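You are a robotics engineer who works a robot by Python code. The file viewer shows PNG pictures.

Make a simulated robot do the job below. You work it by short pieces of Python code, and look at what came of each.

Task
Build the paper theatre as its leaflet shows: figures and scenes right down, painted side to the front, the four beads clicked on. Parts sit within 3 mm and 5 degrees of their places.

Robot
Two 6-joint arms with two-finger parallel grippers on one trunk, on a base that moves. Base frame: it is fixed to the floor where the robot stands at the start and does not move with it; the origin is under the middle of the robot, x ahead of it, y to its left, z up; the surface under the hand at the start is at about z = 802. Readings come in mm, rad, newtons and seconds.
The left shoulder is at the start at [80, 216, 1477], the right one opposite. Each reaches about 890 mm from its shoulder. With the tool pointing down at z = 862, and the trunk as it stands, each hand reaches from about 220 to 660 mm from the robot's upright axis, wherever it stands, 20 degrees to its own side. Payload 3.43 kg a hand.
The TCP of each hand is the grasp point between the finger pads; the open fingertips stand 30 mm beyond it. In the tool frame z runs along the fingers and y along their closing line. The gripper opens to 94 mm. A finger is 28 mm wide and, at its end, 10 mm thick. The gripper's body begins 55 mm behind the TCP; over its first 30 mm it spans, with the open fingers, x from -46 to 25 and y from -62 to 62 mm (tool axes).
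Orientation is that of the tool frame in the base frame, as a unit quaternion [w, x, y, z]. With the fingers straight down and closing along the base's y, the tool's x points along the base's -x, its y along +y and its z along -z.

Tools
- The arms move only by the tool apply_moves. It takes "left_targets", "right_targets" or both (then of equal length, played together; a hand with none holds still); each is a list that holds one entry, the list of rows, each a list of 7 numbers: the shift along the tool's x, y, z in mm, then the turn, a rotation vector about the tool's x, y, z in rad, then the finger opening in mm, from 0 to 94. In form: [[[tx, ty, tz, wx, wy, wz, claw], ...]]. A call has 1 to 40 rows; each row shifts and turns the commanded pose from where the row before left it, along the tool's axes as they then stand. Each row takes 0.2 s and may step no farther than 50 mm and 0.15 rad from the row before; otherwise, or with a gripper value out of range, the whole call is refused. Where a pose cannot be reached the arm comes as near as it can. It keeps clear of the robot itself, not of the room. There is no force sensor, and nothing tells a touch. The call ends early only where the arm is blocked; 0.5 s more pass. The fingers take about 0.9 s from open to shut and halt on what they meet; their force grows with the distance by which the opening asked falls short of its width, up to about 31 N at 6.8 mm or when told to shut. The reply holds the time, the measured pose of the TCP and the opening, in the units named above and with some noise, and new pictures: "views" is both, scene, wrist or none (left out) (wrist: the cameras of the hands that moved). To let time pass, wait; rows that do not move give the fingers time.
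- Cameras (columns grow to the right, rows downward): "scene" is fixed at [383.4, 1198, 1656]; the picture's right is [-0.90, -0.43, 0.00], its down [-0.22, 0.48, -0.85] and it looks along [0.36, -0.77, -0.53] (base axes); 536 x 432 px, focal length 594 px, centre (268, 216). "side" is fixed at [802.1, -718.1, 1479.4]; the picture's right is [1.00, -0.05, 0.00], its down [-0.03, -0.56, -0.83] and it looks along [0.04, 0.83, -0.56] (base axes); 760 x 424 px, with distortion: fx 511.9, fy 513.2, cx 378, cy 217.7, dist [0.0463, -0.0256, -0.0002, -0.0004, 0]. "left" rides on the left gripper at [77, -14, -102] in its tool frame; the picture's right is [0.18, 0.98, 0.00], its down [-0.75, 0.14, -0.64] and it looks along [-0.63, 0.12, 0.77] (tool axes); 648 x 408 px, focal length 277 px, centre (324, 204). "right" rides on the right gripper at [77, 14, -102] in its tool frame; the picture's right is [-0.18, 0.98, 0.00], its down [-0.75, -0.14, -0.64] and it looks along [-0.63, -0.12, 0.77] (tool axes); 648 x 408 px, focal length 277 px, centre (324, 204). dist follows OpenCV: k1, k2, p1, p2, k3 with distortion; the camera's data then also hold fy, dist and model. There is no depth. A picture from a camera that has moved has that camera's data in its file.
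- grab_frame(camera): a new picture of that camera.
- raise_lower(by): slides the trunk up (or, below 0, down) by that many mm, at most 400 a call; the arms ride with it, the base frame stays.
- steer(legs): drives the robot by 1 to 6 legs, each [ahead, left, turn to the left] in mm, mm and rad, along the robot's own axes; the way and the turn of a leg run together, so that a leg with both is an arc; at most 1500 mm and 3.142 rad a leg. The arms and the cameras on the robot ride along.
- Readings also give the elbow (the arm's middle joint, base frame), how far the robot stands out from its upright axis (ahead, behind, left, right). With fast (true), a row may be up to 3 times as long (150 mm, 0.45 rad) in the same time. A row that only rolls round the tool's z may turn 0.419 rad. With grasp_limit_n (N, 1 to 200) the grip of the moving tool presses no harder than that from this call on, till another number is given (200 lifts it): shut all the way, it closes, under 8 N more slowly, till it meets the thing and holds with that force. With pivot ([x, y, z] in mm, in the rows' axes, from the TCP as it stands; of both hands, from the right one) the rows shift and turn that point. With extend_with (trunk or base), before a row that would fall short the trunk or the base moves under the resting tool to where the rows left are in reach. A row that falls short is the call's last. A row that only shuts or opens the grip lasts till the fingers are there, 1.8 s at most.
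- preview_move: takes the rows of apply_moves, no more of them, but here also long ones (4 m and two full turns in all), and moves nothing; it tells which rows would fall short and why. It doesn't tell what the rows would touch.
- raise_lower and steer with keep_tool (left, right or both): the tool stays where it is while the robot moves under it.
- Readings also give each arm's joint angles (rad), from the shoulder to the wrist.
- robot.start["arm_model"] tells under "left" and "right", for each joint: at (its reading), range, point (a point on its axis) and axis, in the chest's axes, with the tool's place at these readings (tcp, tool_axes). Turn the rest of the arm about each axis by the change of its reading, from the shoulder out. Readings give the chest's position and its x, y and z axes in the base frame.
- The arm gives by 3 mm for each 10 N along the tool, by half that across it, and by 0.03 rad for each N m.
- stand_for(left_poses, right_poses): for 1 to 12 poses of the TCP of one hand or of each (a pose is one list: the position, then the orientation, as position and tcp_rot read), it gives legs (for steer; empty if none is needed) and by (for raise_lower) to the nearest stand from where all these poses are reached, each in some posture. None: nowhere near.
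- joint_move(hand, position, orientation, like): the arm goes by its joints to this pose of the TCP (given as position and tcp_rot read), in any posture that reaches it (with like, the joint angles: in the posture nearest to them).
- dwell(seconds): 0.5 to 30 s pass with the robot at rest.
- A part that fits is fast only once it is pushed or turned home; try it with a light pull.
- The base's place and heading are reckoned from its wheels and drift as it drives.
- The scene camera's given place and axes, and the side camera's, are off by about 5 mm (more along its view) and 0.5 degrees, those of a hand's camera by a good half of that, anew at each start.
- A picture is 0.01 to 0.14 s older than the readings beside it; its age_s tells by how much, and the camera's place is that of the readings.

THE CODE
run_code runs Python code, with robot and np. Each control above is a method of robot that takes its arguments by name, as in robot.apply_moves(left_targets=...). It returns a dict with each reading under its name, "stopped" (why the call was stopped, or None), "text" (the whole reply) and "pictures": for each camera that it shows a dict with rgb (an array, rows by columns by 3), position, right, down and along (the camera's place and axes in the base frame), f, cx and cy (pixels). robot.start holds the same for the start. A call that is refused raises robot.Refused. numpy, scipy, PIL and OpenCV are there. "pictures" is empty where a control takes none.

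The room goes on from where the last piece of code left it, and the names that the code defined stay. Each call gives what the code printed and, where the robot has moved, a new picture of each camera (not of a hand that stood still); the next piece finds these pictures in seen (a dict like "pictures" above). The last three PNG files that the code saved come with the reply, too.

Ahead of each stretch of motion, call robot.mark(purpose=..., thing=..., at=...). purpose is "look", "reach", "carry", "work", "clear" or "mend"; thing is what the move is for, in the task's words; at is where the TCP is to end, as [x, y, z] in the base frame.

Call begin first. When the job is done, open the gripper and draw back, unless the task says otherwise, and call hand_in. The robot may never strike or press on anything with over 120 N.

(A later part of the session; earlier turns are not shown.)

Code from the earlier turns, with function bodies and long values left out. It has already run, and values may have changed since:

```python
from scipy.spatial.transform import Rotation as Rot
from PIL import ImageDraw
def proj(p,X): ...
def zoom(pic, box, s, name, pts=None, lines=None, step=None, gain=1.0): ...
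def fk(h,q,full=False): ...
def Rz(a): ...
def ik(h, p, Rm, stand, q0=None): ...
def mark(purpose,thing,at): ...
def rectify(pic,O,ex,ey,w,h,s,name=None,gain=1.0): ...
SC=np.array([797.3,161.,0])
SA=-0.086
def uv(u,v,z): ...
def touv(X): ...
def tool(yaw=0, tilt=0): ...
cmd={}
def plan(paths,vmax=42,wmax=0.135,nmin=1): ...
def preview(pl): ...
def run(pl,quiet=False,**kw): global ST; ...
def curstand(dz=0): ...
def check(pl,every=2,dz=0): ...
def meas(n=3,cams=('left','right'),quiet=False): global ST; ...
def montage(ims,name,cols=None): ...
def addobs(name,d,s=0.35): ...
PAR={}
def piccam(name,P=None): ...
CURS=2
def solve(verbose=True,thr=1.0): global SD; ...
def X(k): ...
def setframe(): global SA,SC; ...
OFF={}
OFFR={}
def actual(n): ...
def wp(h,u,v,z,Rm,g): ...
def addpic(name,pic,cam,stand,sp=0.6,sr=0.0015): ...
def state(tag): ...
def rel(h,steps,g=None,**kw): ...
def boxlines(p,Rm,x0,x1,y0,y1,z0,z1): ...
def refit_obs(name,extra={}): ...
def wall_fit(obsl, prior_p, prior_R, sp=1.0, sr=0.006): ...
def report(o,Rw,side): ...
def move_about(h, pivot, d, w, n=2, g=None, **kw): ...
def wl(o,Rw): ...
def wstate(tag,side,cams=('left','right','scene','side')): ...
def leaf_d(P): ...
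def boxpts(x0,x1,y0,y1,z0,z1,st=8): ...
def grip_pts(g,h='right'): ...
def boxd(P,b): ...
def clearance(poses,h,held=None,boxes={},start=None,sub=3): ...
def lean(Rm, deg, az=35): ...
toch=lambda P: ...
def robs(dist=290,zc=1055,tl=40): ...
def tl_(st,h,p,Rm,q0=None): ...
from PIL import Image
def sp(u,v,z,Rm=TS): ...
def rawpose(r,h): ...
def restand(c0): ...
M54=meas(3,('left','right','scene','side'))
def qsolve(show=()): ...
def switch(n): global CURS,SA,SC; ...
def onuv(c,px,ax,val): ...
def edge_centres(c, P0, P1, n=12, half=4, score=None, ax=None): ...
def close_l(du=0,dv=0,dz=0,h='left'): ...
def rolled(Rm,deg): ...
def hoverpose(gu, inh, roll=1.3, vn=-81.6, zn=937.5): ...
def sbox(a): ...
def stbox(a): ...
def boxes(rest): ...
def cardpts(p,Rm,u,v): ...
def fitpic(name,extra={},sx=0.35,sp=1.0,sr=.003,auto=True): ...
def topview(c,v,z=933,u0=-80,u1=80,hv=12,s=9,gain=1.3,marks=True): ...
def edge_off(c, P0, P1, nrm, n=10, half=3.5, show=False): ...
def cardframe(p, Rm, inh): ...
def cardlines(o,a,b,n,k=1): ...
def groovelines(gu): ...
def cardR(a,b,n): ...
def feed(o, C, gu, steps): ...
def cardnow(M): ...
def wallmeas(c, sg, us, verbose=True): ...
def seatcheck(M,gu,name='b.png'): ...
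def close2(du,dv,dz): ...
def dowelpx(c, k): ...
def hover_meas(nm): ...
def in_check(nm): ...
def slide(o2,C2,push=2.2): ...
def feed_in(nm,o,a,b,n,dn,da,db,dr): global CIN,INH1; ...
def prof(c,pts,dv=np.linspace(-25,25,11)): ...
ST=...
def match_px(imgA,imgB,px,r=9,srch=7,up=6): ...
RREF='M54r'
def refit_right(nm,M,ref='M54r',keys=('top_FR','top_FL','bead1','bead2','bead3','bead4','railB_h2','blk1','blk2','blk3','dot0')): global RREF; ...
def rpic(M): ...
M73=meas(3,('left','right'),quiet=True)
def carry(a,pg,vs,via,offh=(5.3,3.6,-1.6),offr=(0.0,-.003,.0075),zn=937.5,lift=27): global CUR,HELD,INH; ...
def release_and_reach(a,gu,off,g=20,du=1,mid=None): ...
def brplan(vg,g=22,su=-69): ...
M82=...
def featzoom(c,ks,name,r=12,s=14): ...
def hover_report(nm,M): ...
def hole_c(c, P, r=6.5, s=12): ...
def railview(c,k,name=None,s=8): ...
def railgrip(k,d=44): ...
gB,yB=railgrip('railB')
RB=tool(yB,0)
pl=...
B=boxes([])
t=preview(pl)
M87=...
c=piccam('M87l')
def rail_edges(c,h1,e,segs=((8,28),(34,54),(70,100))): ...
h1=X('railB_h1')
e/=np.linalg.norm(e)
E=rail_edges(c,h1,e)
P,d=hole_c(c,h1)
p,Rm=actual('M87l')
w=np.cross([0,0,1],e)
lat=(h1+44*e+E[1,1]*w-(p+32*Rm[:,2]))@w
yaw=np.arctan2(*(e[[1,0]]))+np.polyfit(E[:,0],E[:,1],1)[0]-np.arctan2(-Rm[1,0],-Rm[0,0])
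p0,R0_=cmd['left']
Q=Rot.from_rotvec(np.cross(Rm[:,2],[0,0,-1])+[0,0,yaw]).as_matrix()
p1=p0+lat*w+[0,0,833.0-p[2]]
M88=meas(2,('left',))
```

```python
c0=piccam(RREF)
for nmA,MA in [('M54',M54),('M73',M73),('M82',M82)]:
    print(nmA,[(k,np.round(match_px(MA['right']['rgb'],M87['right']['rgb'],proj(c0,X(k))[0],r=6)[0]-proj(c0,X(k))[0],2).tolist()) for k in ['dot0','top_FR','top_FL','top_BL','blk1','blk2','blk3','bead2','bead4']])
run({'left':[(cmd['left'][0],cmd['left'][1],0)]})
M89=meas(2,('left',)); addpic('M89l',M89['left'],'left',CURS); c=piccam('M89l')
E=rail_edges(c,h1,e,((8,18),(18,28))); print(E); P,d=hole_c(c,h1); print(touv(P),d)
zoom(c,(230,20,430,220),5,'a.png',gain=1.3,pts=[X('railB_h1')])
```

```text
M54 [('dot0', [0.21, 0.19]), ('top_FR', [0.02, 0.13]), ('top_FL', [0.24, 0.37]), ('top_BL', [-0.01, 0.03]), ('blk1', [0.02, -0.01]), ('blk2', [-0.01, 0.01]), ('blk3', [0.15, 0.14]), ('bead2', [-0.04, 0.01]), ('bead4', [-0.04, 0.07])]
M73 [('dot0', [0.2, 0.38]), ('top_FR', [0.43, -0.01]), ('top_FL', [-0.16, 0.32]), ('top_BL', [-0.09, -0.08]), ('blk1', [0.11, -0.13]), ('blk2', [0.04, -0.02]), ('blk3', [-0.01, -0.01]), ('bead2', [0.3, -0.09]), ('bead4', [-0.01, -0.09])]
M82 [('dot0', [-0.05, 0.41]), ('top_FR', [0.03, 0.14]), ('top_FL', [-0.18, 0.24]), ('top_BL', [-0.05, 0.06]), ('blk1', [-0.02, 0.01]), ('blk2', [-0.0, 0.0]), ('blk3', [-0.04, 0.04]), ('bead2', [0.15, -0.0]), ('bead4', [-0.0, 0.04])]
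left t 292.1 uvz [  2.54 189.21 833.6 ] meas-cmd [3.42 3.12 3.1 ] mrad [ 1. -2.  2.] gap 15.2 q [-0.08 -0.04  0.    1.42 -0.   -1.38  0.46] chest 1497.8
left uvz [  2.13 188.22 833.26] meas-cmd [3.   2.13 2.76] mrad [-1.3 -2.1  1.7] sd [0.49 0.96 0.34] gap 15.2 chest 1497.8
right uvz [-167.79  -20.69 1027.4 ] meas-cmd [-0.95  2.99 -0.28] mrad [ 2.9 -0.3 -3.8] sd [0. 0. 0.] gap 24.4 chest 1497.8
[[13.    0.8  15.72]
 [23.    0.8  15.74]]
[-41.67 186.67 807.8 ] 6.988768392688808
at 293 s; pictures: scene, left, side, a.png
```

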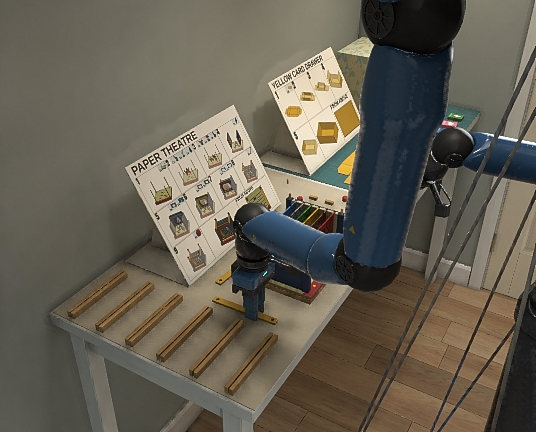

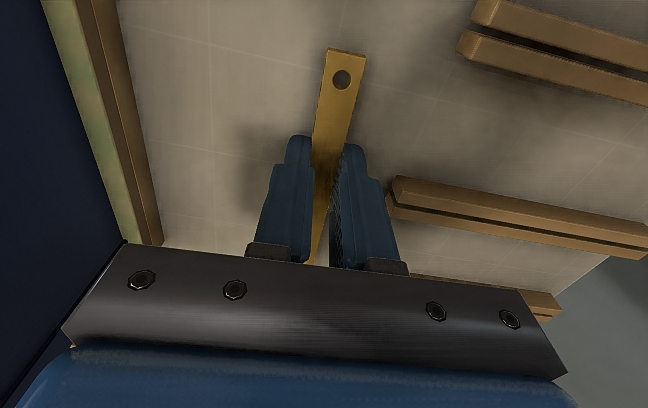

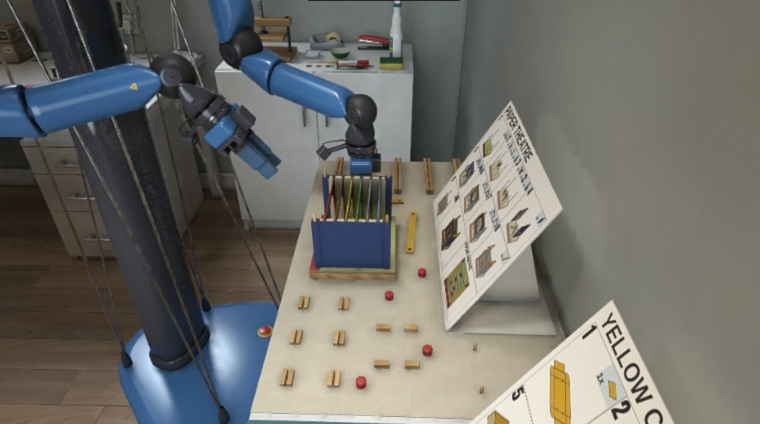

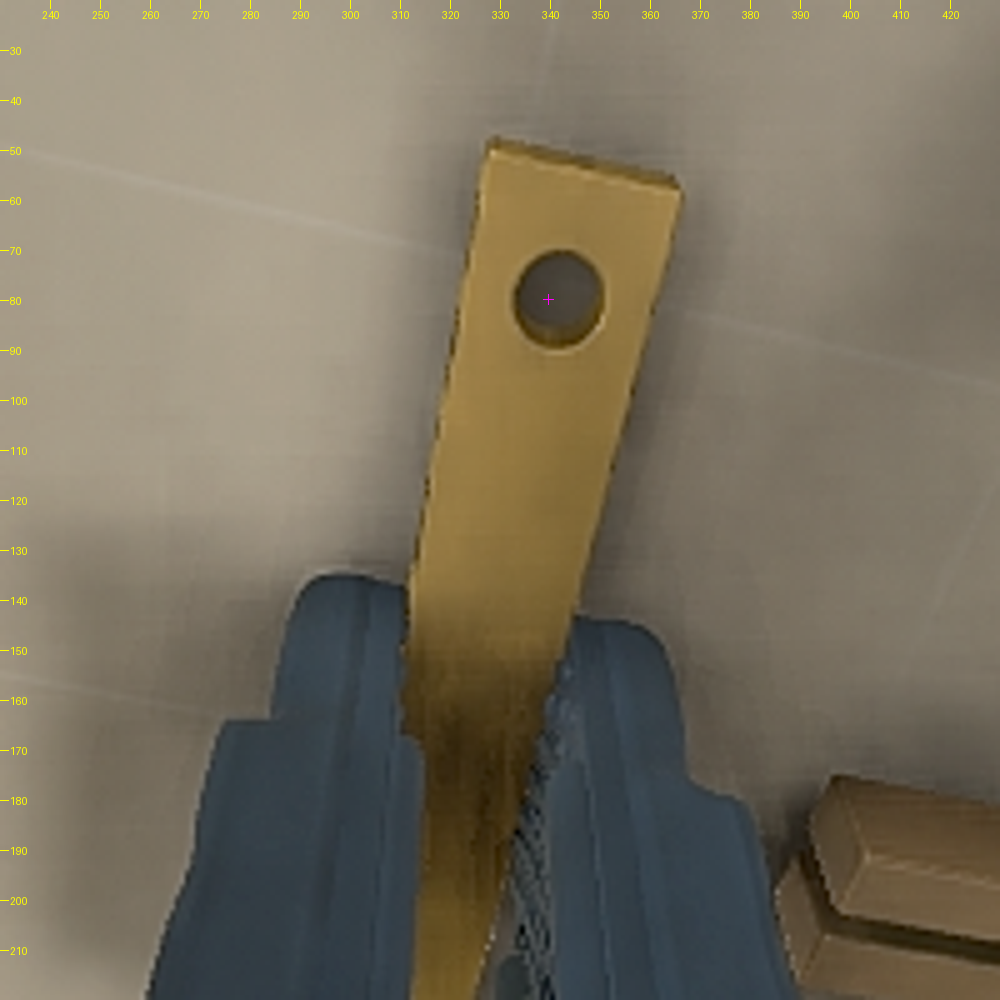

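```python
p,Rm=actual('M89l'); RH1=(P-p)@Rm; RC=Rm.T@np.stack([e,np.cross([0,0,1],e),[0,0,1]],1); print(RH1,RC)
def railpose(target,Cd=None):
    Cd=Rz(SA) if Cd is None else Cd; Rm=Cd@RC.T; return target-Rm@RH1,Rm
HELD=RH1+boxpts(-10,146,-8,8,-5.5,0,6)@RC.T
hp,hR=railpose(uv(-67.6,83,957.0)); print(touv(hp))
OFF['left']=Rz(SA)@np.array([3.8,2.5,2.5]); OFFR['left']=Rot.from_rotvec(Rz(SA)@[0,-.003,.003]).as_matrix()
p0,R0_=cmd['left']; hu=touv(hp)
pl=plan({'left':[(p0+[0,0,40],R0_,0),wp('left',-8,170,950,hR,0),wp('left',hu[0],125,990,hR,0),wp('left',hu[0],hu[1]+8,989,hR,0),wp('left',*hu,hR,0)]},vmax=36)
B=boxes([]); B['placed']=(-51,52,-83,83,823,932.4); B['rhand']=(-260,-140,-70,30,990,1130)
clearance(pl['left'],'left',HELD,B); check(pl,2); t=preview(pl); print(t)
if t.startswith('every'):
    mark('carry','yellow rail',hp); run(pl)
    M90=meas(3,('left','right','side')); addpic('M90l',M90['left'],'left',CURS)
    zoom(piccam('M90l'),(0,0,648,280),2.5,'a.png',gain=1.3,pts=[X(k) for k in ['top_FL','top_BL','top_FR','top_BR','railA_h1','railA_h2']])
    zoom(rpic(M90),(390,70,490,190),9,'b.png',gain=1.3,pts=[X('top_FL'),X('top_BL')])
```

```text
[43.78 -0.03 25.54] [[-1.  0.  0.]
 [ 0.  1.  0.]
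 [-0.  0. -1.]]
[-23.78  82.96 982.47]
{'hand/wallL': (19.4, 7), 'hand/FL': (27.7, 7), 'hand/placed': (20.0, 7), 'hand/rhand': (26.8, 7), 'held/wallL': (18.2, 7), 'held/FL': (4.6, 7), 'held/BL': (4.2, 7), 'held/placed': (18.9, 7)}
left 0 [ -0.87 186.09 850.65] tip [ -0.99 186.19 820.65] q [-0.09 -0.05  0.    1.49 -0.   -1.44  0.47] err 0.0 elb [  97.26  214.04 -363.61]
left 2 [ -5.48 178.85 916.84] tip [ -5.61 178.93 886.84] q [-0.12 -0.08  0.    1.73 -0.   -1.65  0.47] err 0.0 elb [  86.71  214.83 -363.97]
left 4 [-21.2  148.56 973.71] tip [-21.34 148.62 943.71] q [-0.22 -0.07  0.    1.9   0.   -1.83  0.56] err 0.0 elb [  90.51  213.22 -363.87]
left 6 [-27.58  93.02 986.8 ] tip [-27.72  93.08 956.8 ] q [-0.36  0.01  0.    1.85  0.   -1.87  0.7 ] err 0.0 elb [ 117.7   201.19 -361.75]
left 7 [-27.58  80.46 979.97] tip [-27.72  80.52 949.97] q [-0.39  0.03  0.    1.81  0.   -1.84  0.73] err 0.0 elb [ 123.77  197.54 -360.89]
every row is in reach
left t 295.2 uvz [-24.65  85.39 979.6 ] meas-cmd [ 2.92  4.92 -0.37] mrad [ 4. -2. -3.] gap 15.2 q [-0.38  0.02  0.    1.81  0.   -1.84  0.71] chest 1497.8
left uvz [-23.44  84.01 979.72] meas-cmd [ 4.13  3.55 -0.24] mrad [ 1.7 -1.9 -2.3] sd [0.21 0.37 0.29] gap 15.2 chest 1497.8
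right uvz [-167.53  -20.54 1027.51] meas-cmd [-0.7   3.14 -0.17] mrad [ 3.4 -1.2 -4.4] sd [0.24 0.25 0.18] gap 24.4 chest 1497.8
at 297 s; pictures: scene, left, side, a.png, b.png
```

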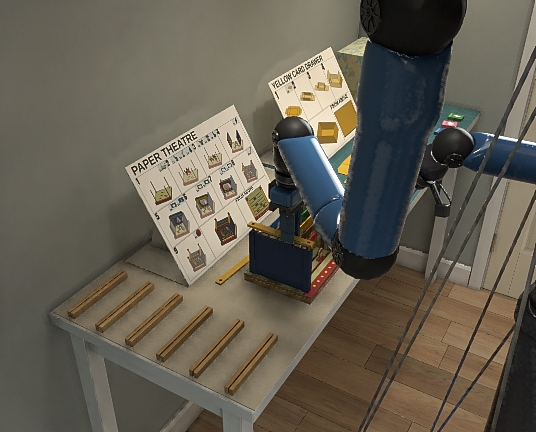

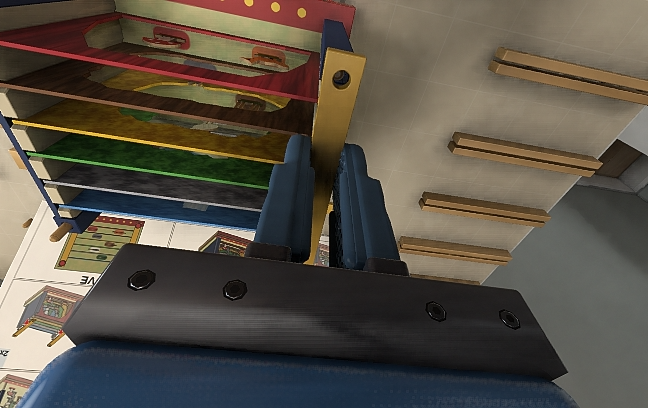

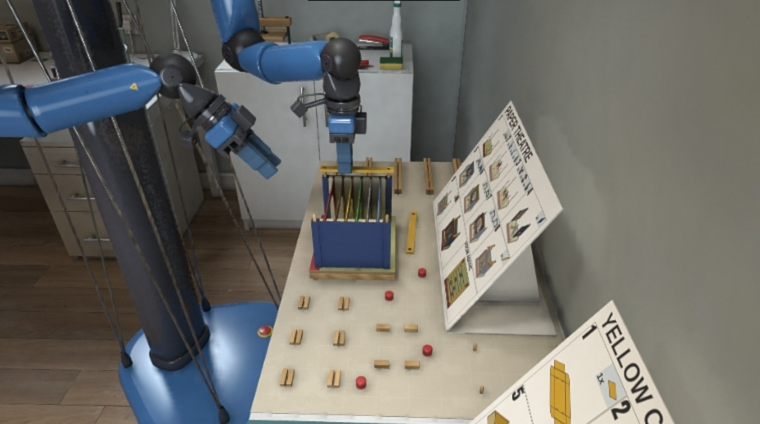

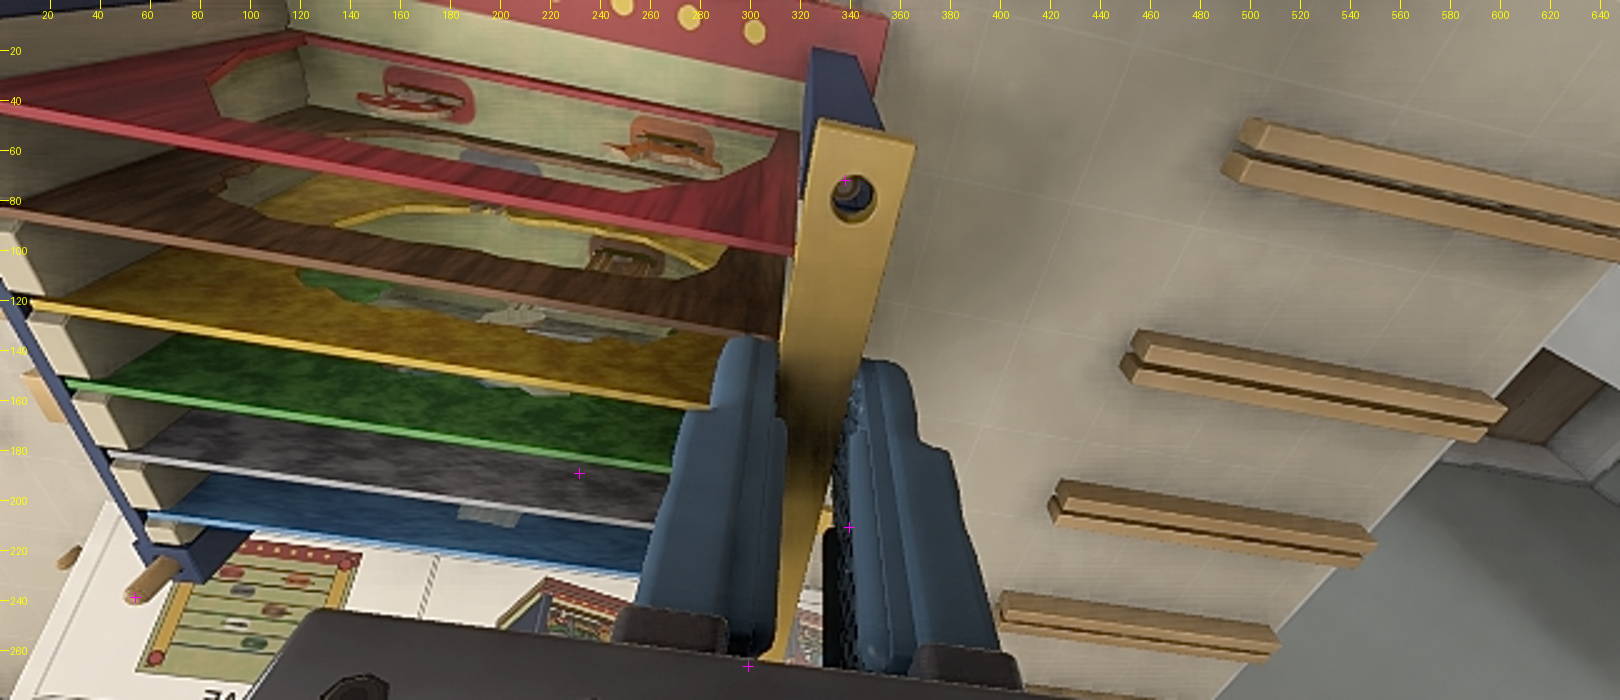

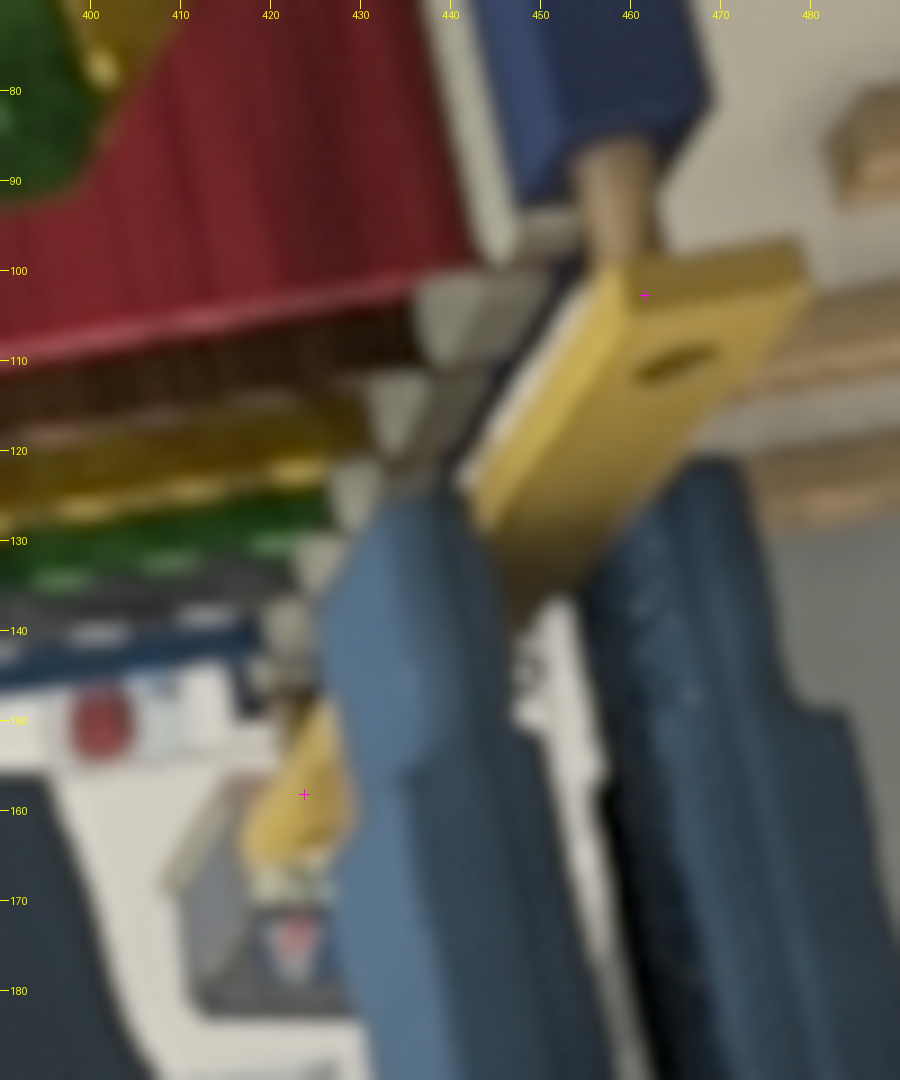

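```python
fitpic('M90l')
ks=['top_FL','top_BR','dot4']; fz=featzoom(piccam('M90l'),ks,'a.png',r=16,s=14)
p,Rm=actual('M90l'); H1=p+Rm@RH1; C=Rm@RC; H2=H1+136*C[:,0]; print(touv(H1),touv(H2),C[:,2]@Rz(SA))
def raillines(H1,C):
    L=boxlines(H1,C,-10,146,-8,8,-5.5,0); t=np.linspace(0,2*np.pi,25)
    for x in(0,136):
        for z in (0,-5.5): L.append([H1+C@[x+3.5*np.cos(a),3.5*np.sin(a),z] for a in t])
    return L
def dowellines(k):
    t=np.linspace(0,2*np.pi,25); P=X(k); return [[P+[r*np.cos(a),r*np.sin(a),z] for a in t] for r,z in((2,0),(3,-3),(3,-14))]
zoom(piccam('M90l'),(315,40,375,100),16,'b.png',gain=1.5,lines=raillines(H1,C)+dowellines('top_FL'))
zoom(rpic(M90),(405,80,490,175),11,'c.png',gain=1.3,lines=raillines(H1,C)+dowellines('top_FL')+dowellines('top_BL'))
```

```text
M90l {'dot6': 0.01} 
 actual [-23.69  84.06 979.69] d [-0.24  0.05 -0.03] [ 0.07  0.33 -0.08]
[-67.55  84.37 954.29] [ 68.45  83.65 954.09] [ 0. -0.  1.]
at 297 s; pictures: a.png, b.png, c.png
```

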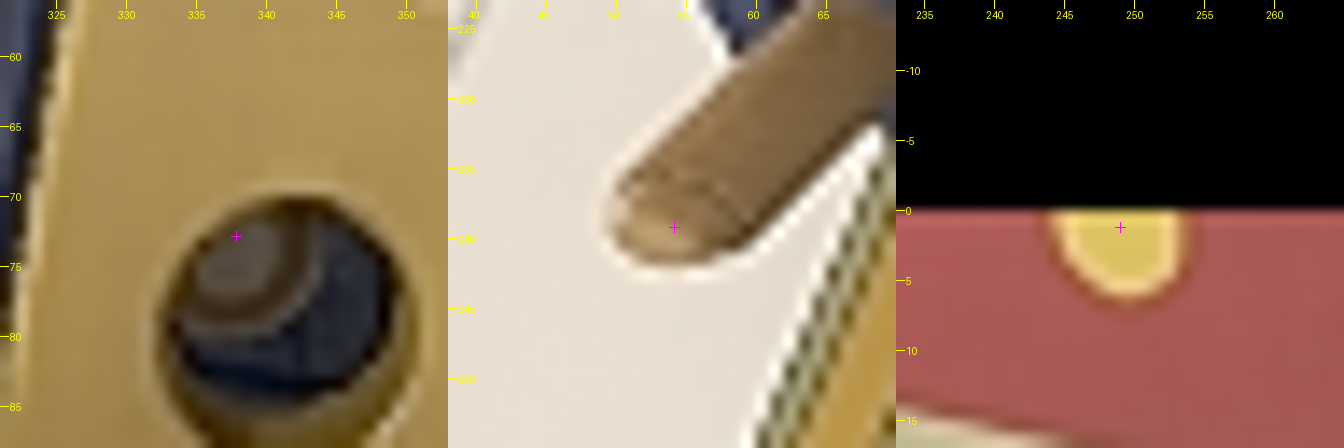

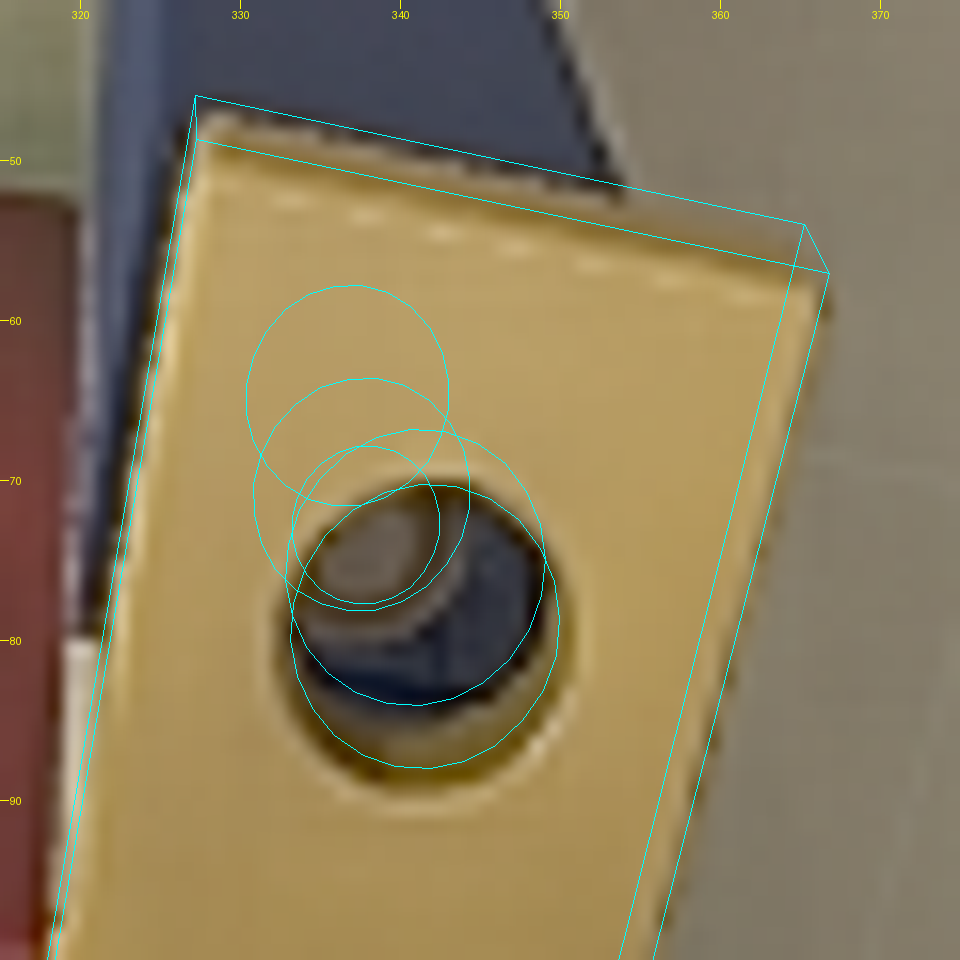

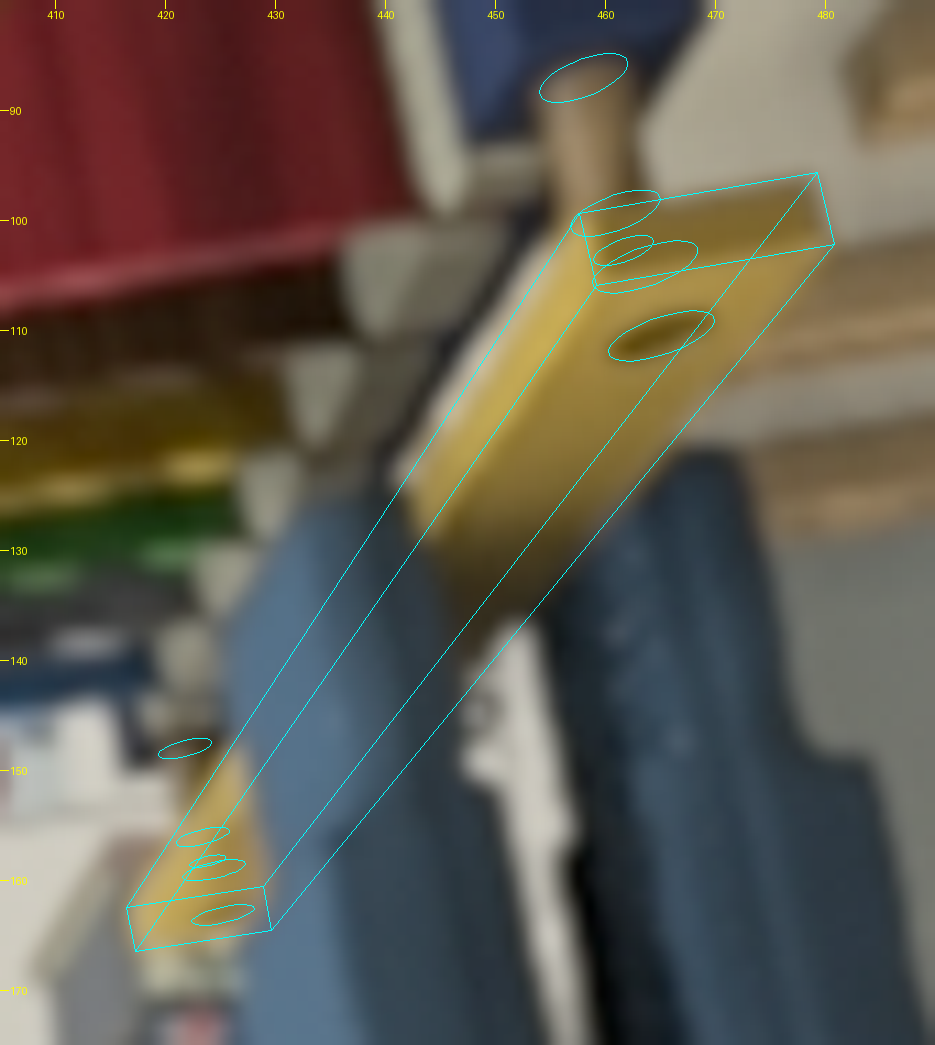

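```python
def railfeed(H1,C,T1,yaw,zs):
    p0,R0_=cmd['left']; Cd=Rz(SA+yaw); Q=Cd@C.T
    return {'left':[(np.r_[T1[:2],z]+Q@(p0-H1),Q@R0_,0) for z in zs]}
H1m=H1+0.15*C[:,0]; T1=uv(-67.55,82.96,0)
pl=railfeed(H1m,C,T1,0.0007,[954.0,952.0,949.5])
mark('carry','yellow rail',uv(-24,83,964)); run(pl)
M91=meas(2,('left','right','side')); addpic('M91l',M91['left'],'left',CURS)
p,Rm=actual('M91l'); H1=p+Rm@RH1; C=Rm@RC; print(touv(H1),touv(H1+136*C[:,0]))
zoom(piccam('M91l'),(315,40,375,100),16,'b.png',gain=1.5,lines=raillines(H1,C))
zoom(rpic(M91),(405,80,490,175),11,'c.png',gain=1.3,lines=raillines(H1,C))
cD=piccam('D'); cD['rgb']=M91['side']['rgb']; zoom(cD,(310,155,405,195),14,'a.png',gain=1.2)
```

```text
left t 297.6 uvz [-23.68  83.05 975.8 ] meas-cmd [4.06 3.71 0.56] mrad [4. 1. 1.] gap 15.2 q [-0.38  0.03  0.    1.8   0.   -1.83  0.72] chest 1497.8
left uvz [-23.47  82.1  975.62] meas-cmd [4.27 2.76 0.39] mrad [2.8 0.4 0.8] sd [0.14 0.96 0.13] gap 15.2 chest 1497.8
right uvz [-167.66  -20.38 1027.6 ] meas-cmd [-0.82  3.3  -0.08] mrad [ 3.  -1.3 -4.6] sd [0.25 0.26 0.2 ] gap 24.4 chest 1497.8
[-67.34  82.   950.24] [ 68.66  82.51 949.98]
at 299 s; pictures: scene, side, b.png, c.png, a.png
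```

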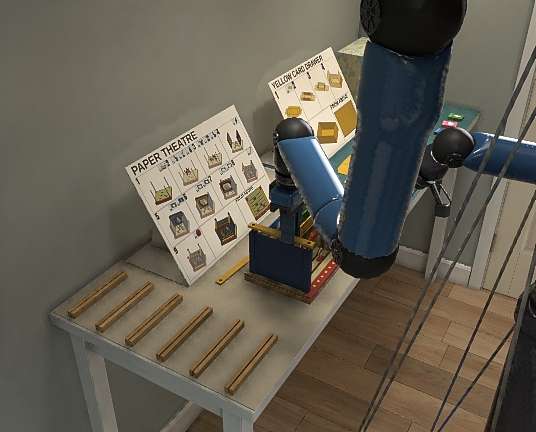

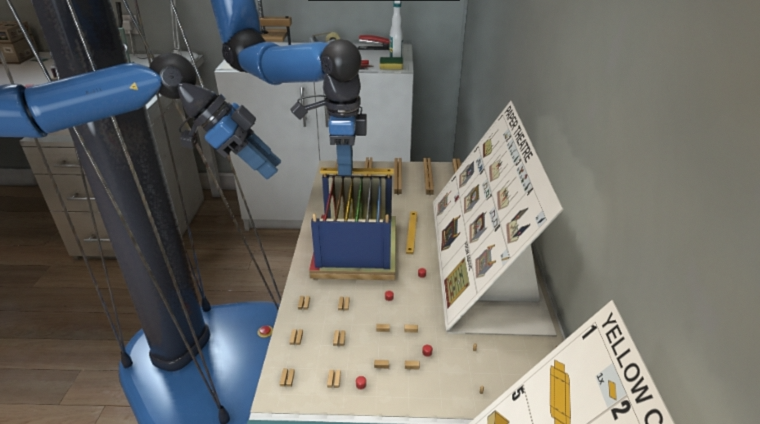

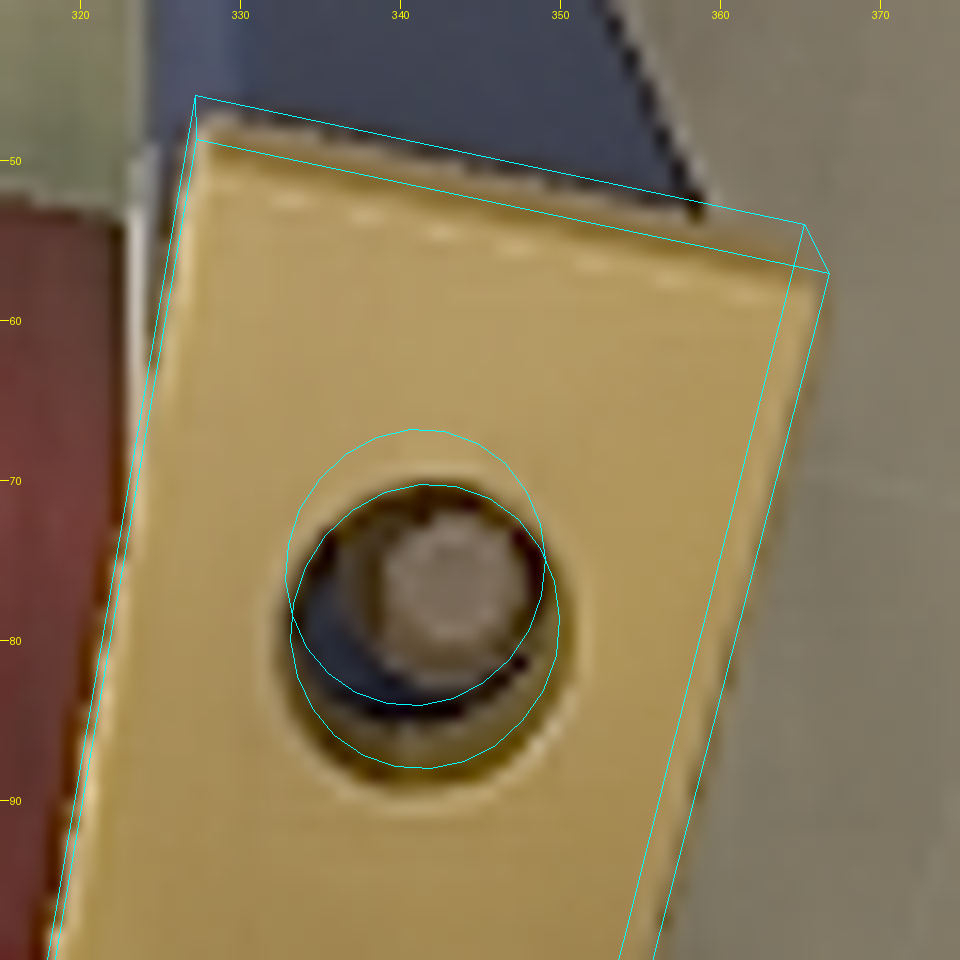

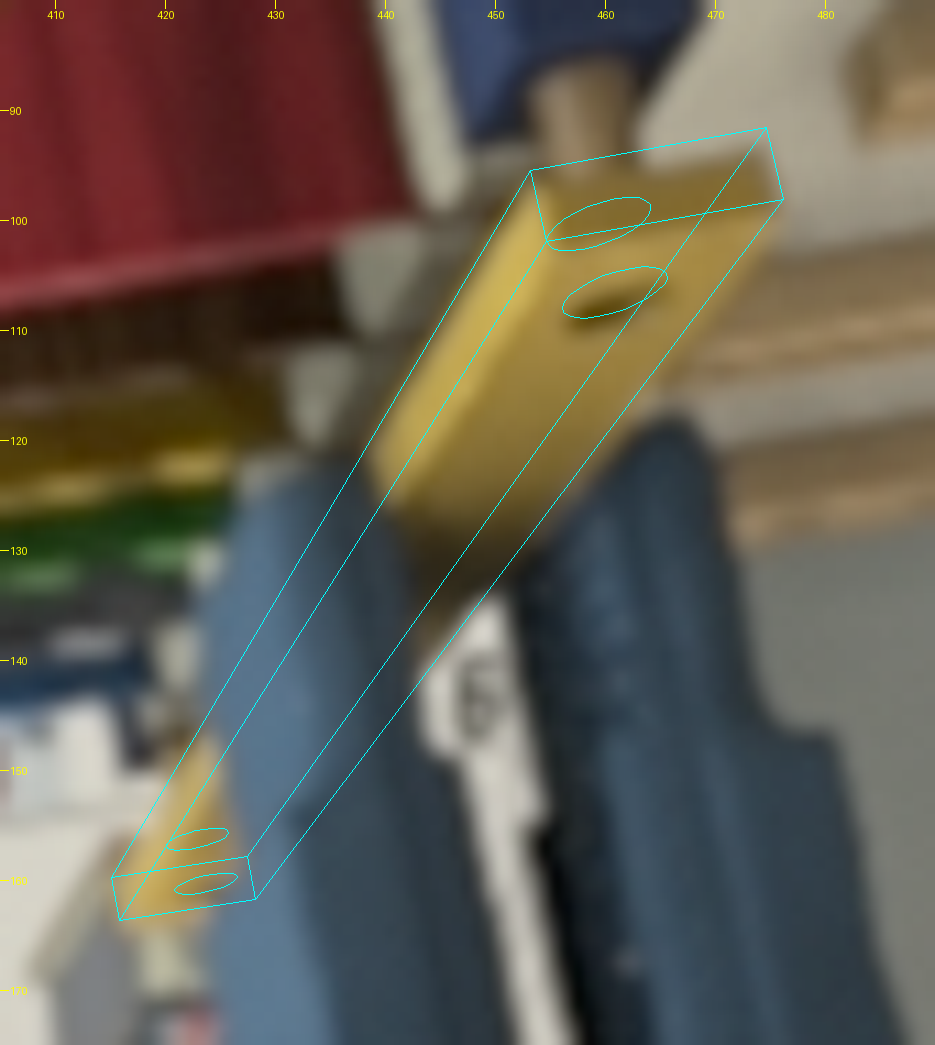

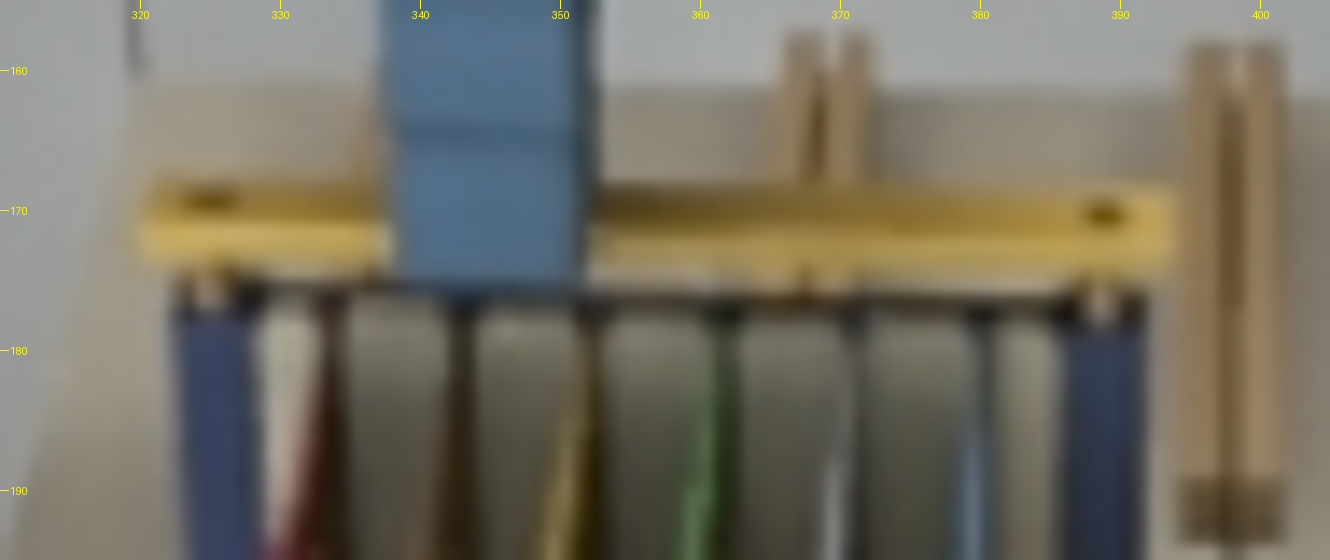

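```python
mark('work','yellow rail',uv(-24,83,963))
rel('left',[(-.15,.5,-2.5),(0,0,-5),(0,0,-4),(0,0,-2.2)])
M92=meas(2,('left','right','side')); addpic('M92l',M92['left'],'left',CURS)
p,Rm=actual('M92l'); H1=p+Rm@RH1; C=Rm@RC; print(touv(H1),touv(H1+136*C[:,0]))
zoom(piccam('M92l'),(315,40,375,100),12,'b.png',gain=1.5,lines=raillines(H1,C))
zoom(rpic(M92),(405,70,490,175),10,'c.png',gain=1.3,lines=raillines(uv(-67.6,83,938.4),Rz(SA))[:2])
cD=piccam('D'); cD['rgb']=M92['side']['rgb']; zoom(cD,(310,155,405,195),14,'a.png',gain=1.2)
```

```text
left t 299.7 uvz [-24.17  81.51 965.  ] meas-cmd [3.72 1.67 3.46] mrad [ 4.  1. -1.] gap 15.2 q [-0.38  0.03  0.    1.76 -0.   -1.79  0.72] chest 1499.2
left uvz [-23.63  81.29 965.65] meas-cmd [4.26 1.45 4.11] mrad [ 3.1 -0.9  0.3] sd [0.52 0.26 0.65] gap 15.2 chest 1499.0
right uvz [-167.83  -20.71 1026.85] meas-cmd [-1.    2.97 -0.83] mrad [ 2.8 -0.9 -4. ] sd [0.45 0.41 0.65] gap 24.4 chest 1499.0
[-67.47  81.22 940.21] [ 68.53  81.66 940.13]
at 301 s; pictures: scene, left, side, b.png, c.png, a.png
```

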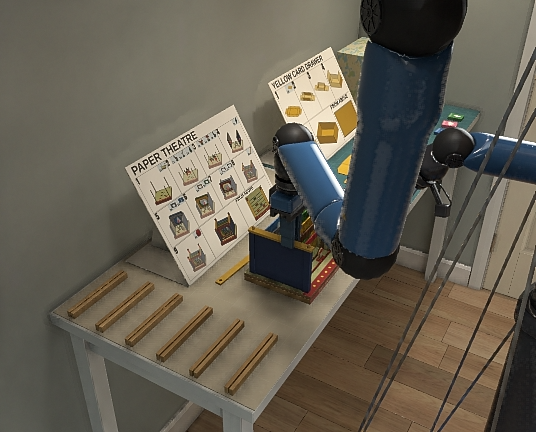

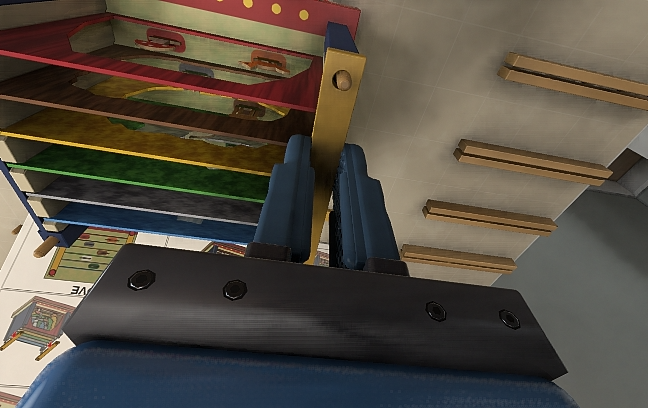

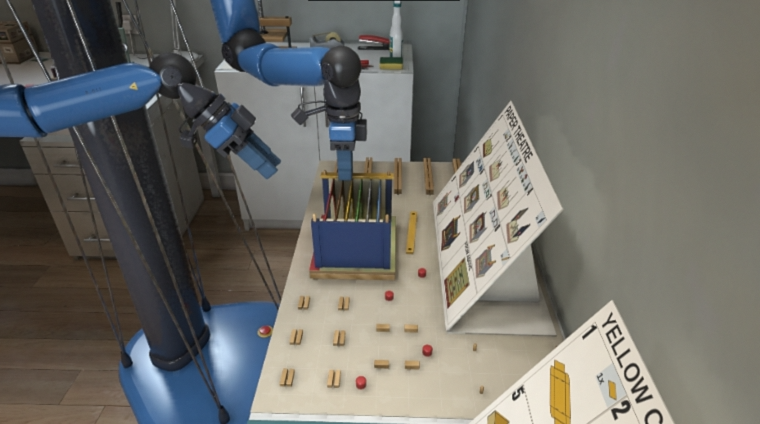

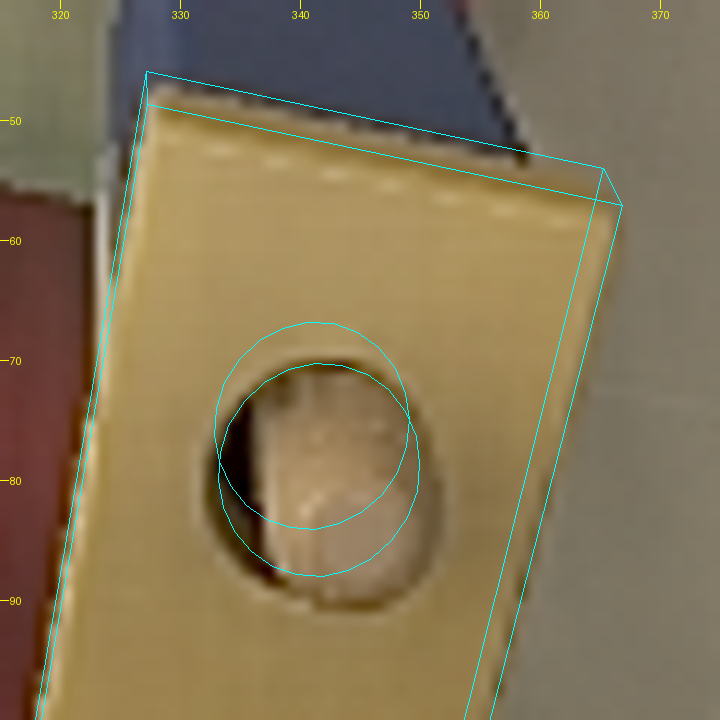

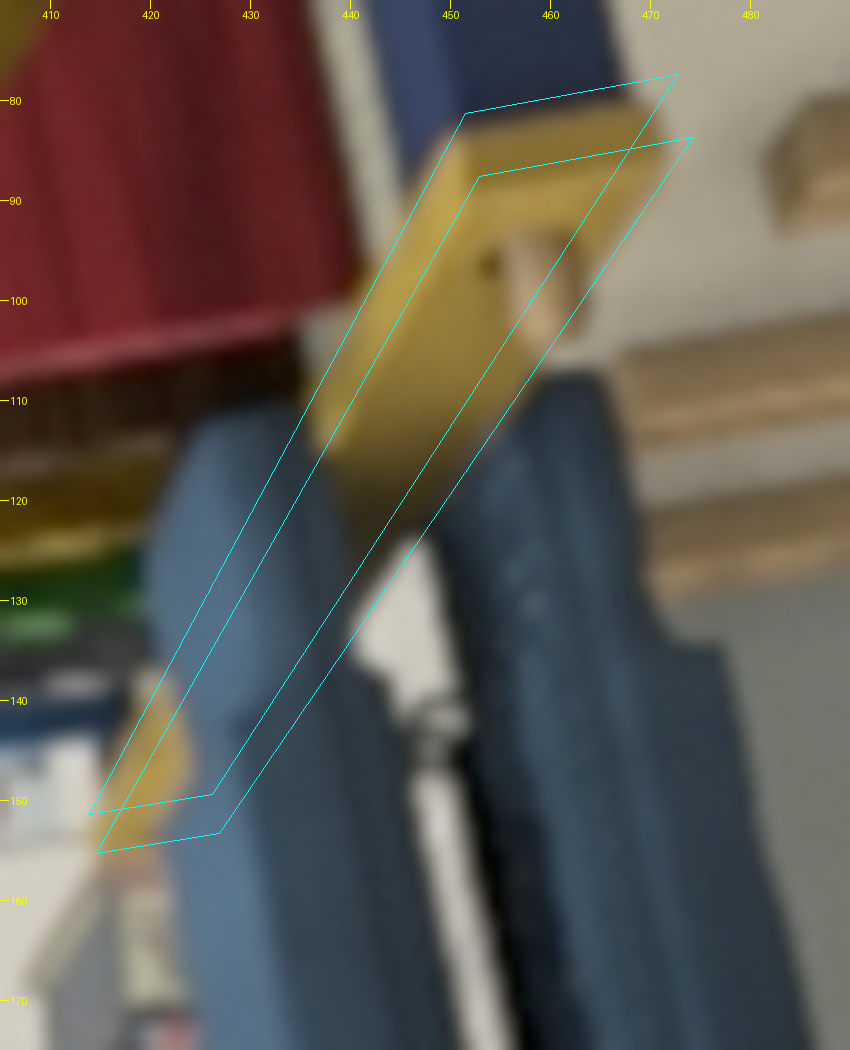

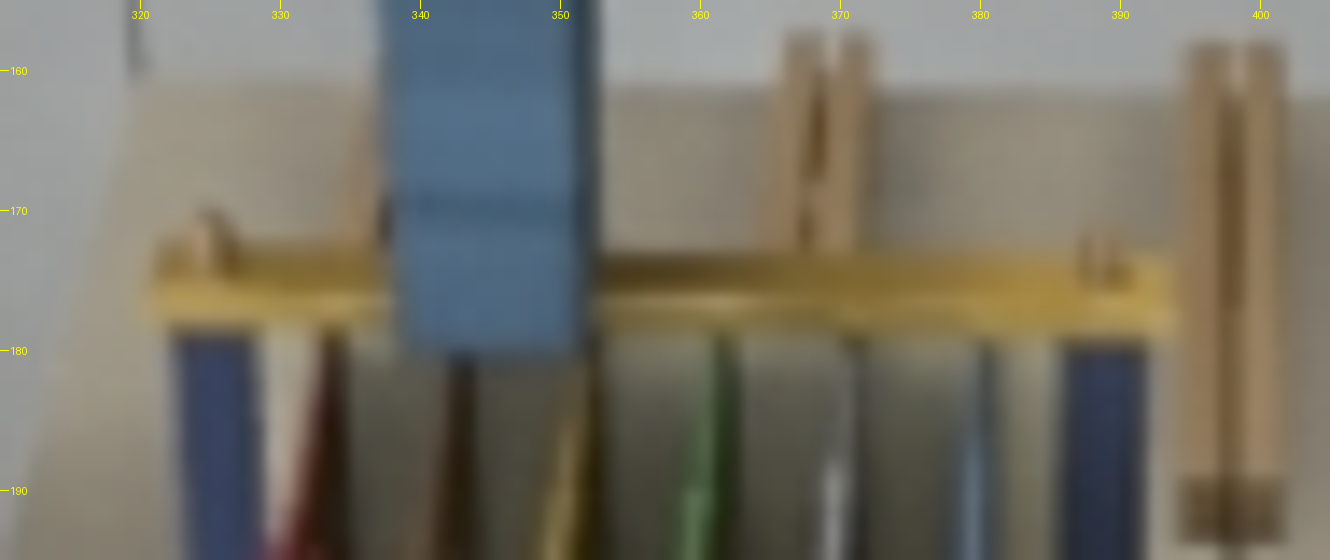

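```python
gA,yA=railgrip('railA'); print(gA,yA)
c0=curstand()
def tryposes(h,poses,dz,q0=None):
    st=(c0[0],c0[1],c0[2],c0[3]+dz); q=np.array(ST[h+'_joint angles'] if q0 is None else q0,float)
    for nm,P,Rm in poses:
        q,e=ik(h,uv(*P),Rm,st,q); el=fk(h,q,True)[2][3]; print('   ',nm,q,round(e,1),'elbow r',round(np.hypot(el[0],el[1])))
for dz in (-50,-70,-90):
    print('dz',dz)
    tryposes('left',[('pickA',(gA[0],gA[1],833),tool(yA,0)),('upA',(gA[0],gA[1],992),tool(yA,0)),('mid',(40,-30,995),tool(45,0)),('hovA',(-24,-83,985),tool(0,0))],dz)
for dz in (-90,-120):
    print('dz',dz)
    tryposes('left',[('b1',(139.8,-80.1,838),tool(90,-20)),('BL',(68,83,990),tool(90,-20)),('BR',(68,-83,990),tool(90,-20)),('FL',(-68,83,990),tool(90,-20))],dz)
    tryposes('right',[('b2',(74.6-10,-149.4,838),tool(20,20)),('b3',(141-10,-280,838),tool(0,20)),('b4',(33.7-10,-348,838),tool(0,20)),('FR',(-78,-83,990),tool(0,20)),('FL',(-78,83,990),tool(0,20)),('BR',(58,-83,990),tool(0,20)),('BL',(58,83,990),tool(0,20))],dz)
```

```text
[120.09  41.16 807.46] 85.60670246140428
dz -50
    pickA [-0.25  0.49  0.    0.85  0.   -1.34  2.09] 0.0 elbow r 322
    upA [-0.25  0.45  0.    1.42  0.   -1.87  2.09] 0.0 elbow r 313
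    mid [-0.47  0.4   0.    1.5   0.   -1.91  1.59] 0.0 elbow r 274
    hovA [-0.64  0.4   0.    1.47  0.   -1.88  0.98] 0.0 elbow r 247
dz -70
    pickA [-0.25  0.47  0.    0.96  0.   -1.42  2.09] 0.0 elbow r 317
    upA [-0.25  0.46  0.    1.47  0.   -1.93  2.09] 0.0 elbow r 315
    mid [-0.47  0.42  0.    1.54  0.   -1.96  1.59] 0.0 elbow r 276
    hovA [-0.64  0.41  0.    1.52  0.   -1.93  0.98] 0.0 elbow r 249
dz -90
    pickA [-0.25  0.45  0.    1.05  0.   -1.5   2.09] 0.0 elbow r 313
    upA [-0.25  0.47  0.    1.51  0.   -1.98  2.09] 0.0 elbow r 319
    mid [-0.47  0.43  0.    1.58  0.   -2.01  1.59] 2.7 elbow r 279
    hovA [-0.64  0.43  0.    1.56  0.   -1.99  0.98] 0.0 elbow r 251
dz -90
    b1 [-0.31  0.66  0.    0.66  0.31 -1.12  2.11] 0.0 elbow r 349
    BL [-0.09  0.2   0.    1.88  0.33 -1.91  2.14] 0.0 elbow r 278
    BR [-0.4   0.44  0.    1.51  0.26 -1.71  2.38] 0.0 elbow r 290
    FL [-0.29 -0.11  0.    2.24  0.3  -1.91  2.34] 0.0 elbow r 230
    b2 [-0.14  0.27  0.    1.29  0.19 -1.27 -0.58] 0.0 elbow r 289
    b3 [ 0.03  0.61  0.    0.75  0.14 -1.04 -0.43] 0.0 elbow r 387
    b4 [ 0.25  0.35  0.    1.17  0.2  -1.24 -0.63] 0.0 elbow r 347
    FR [-0.34 -0.09  0.    2.22 -0.   -1.78  0.  ] 0.0 elbow r 230
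    FL [-0.86  0.03  0.    2.09 -0.17 -1.81  0.45] 0.0 elbow r 211
    BR [-0.34  0.27  0.    1.78 -0.   -1.7   0.  ] 0.0 elbow r 266
    BL [-0.71  0.35  0.    1.66 -0.12 -1.68  0.34] 0.0 elbow r 229
dz -120
    b1 [-0.31  0.61  0.    0.84  0.29 -1.25  2.16] 0.0 elbow r 339
    BL [-0.09  0.23  0.    1.93  0.35 -1.99  2.18] 0.0 elbow r 285
    BR [-0.4   0.47  0.    1.57  0.26 -1.79  2.4 ] 0.0 elbow r 295
    FL [-0.29 -0.06  0.    2.3   0.31 -2.01  2.37] 0.0 elbow r 231
    b2 [-0.14  0.26  0.    1.4   0.18 -1.36 -0.56] 0.0 elbow r 287
    b3 [ 0.03  0.57  0.    0.92  0.14 -1.16 -0.41] 0.0 elbow r 379
    b4 [ 0.25  0.34  0.    1.28  0.2  -1.34 -0.61] 0.0 elbow r 344
    FR [-0.34 -0.04  0.    2.28 -0.   -1.89  0.  ] 0.0 elbow r 231
    FL [-0.86  0.07  0.    2.15 -0.18 -1.91  0.43] 0.0 elbow r 207
    BR [-0.34  0.3   0.    1.84 -0.   -1.79  0.  ] 0.0 elbow r 272
    BL [-0.71  0.38  0.    1.72 -0.13 -1.77  0.32] 0.0 elbow r 232
at 301 s; pictures: none, as the robot has not moved
```

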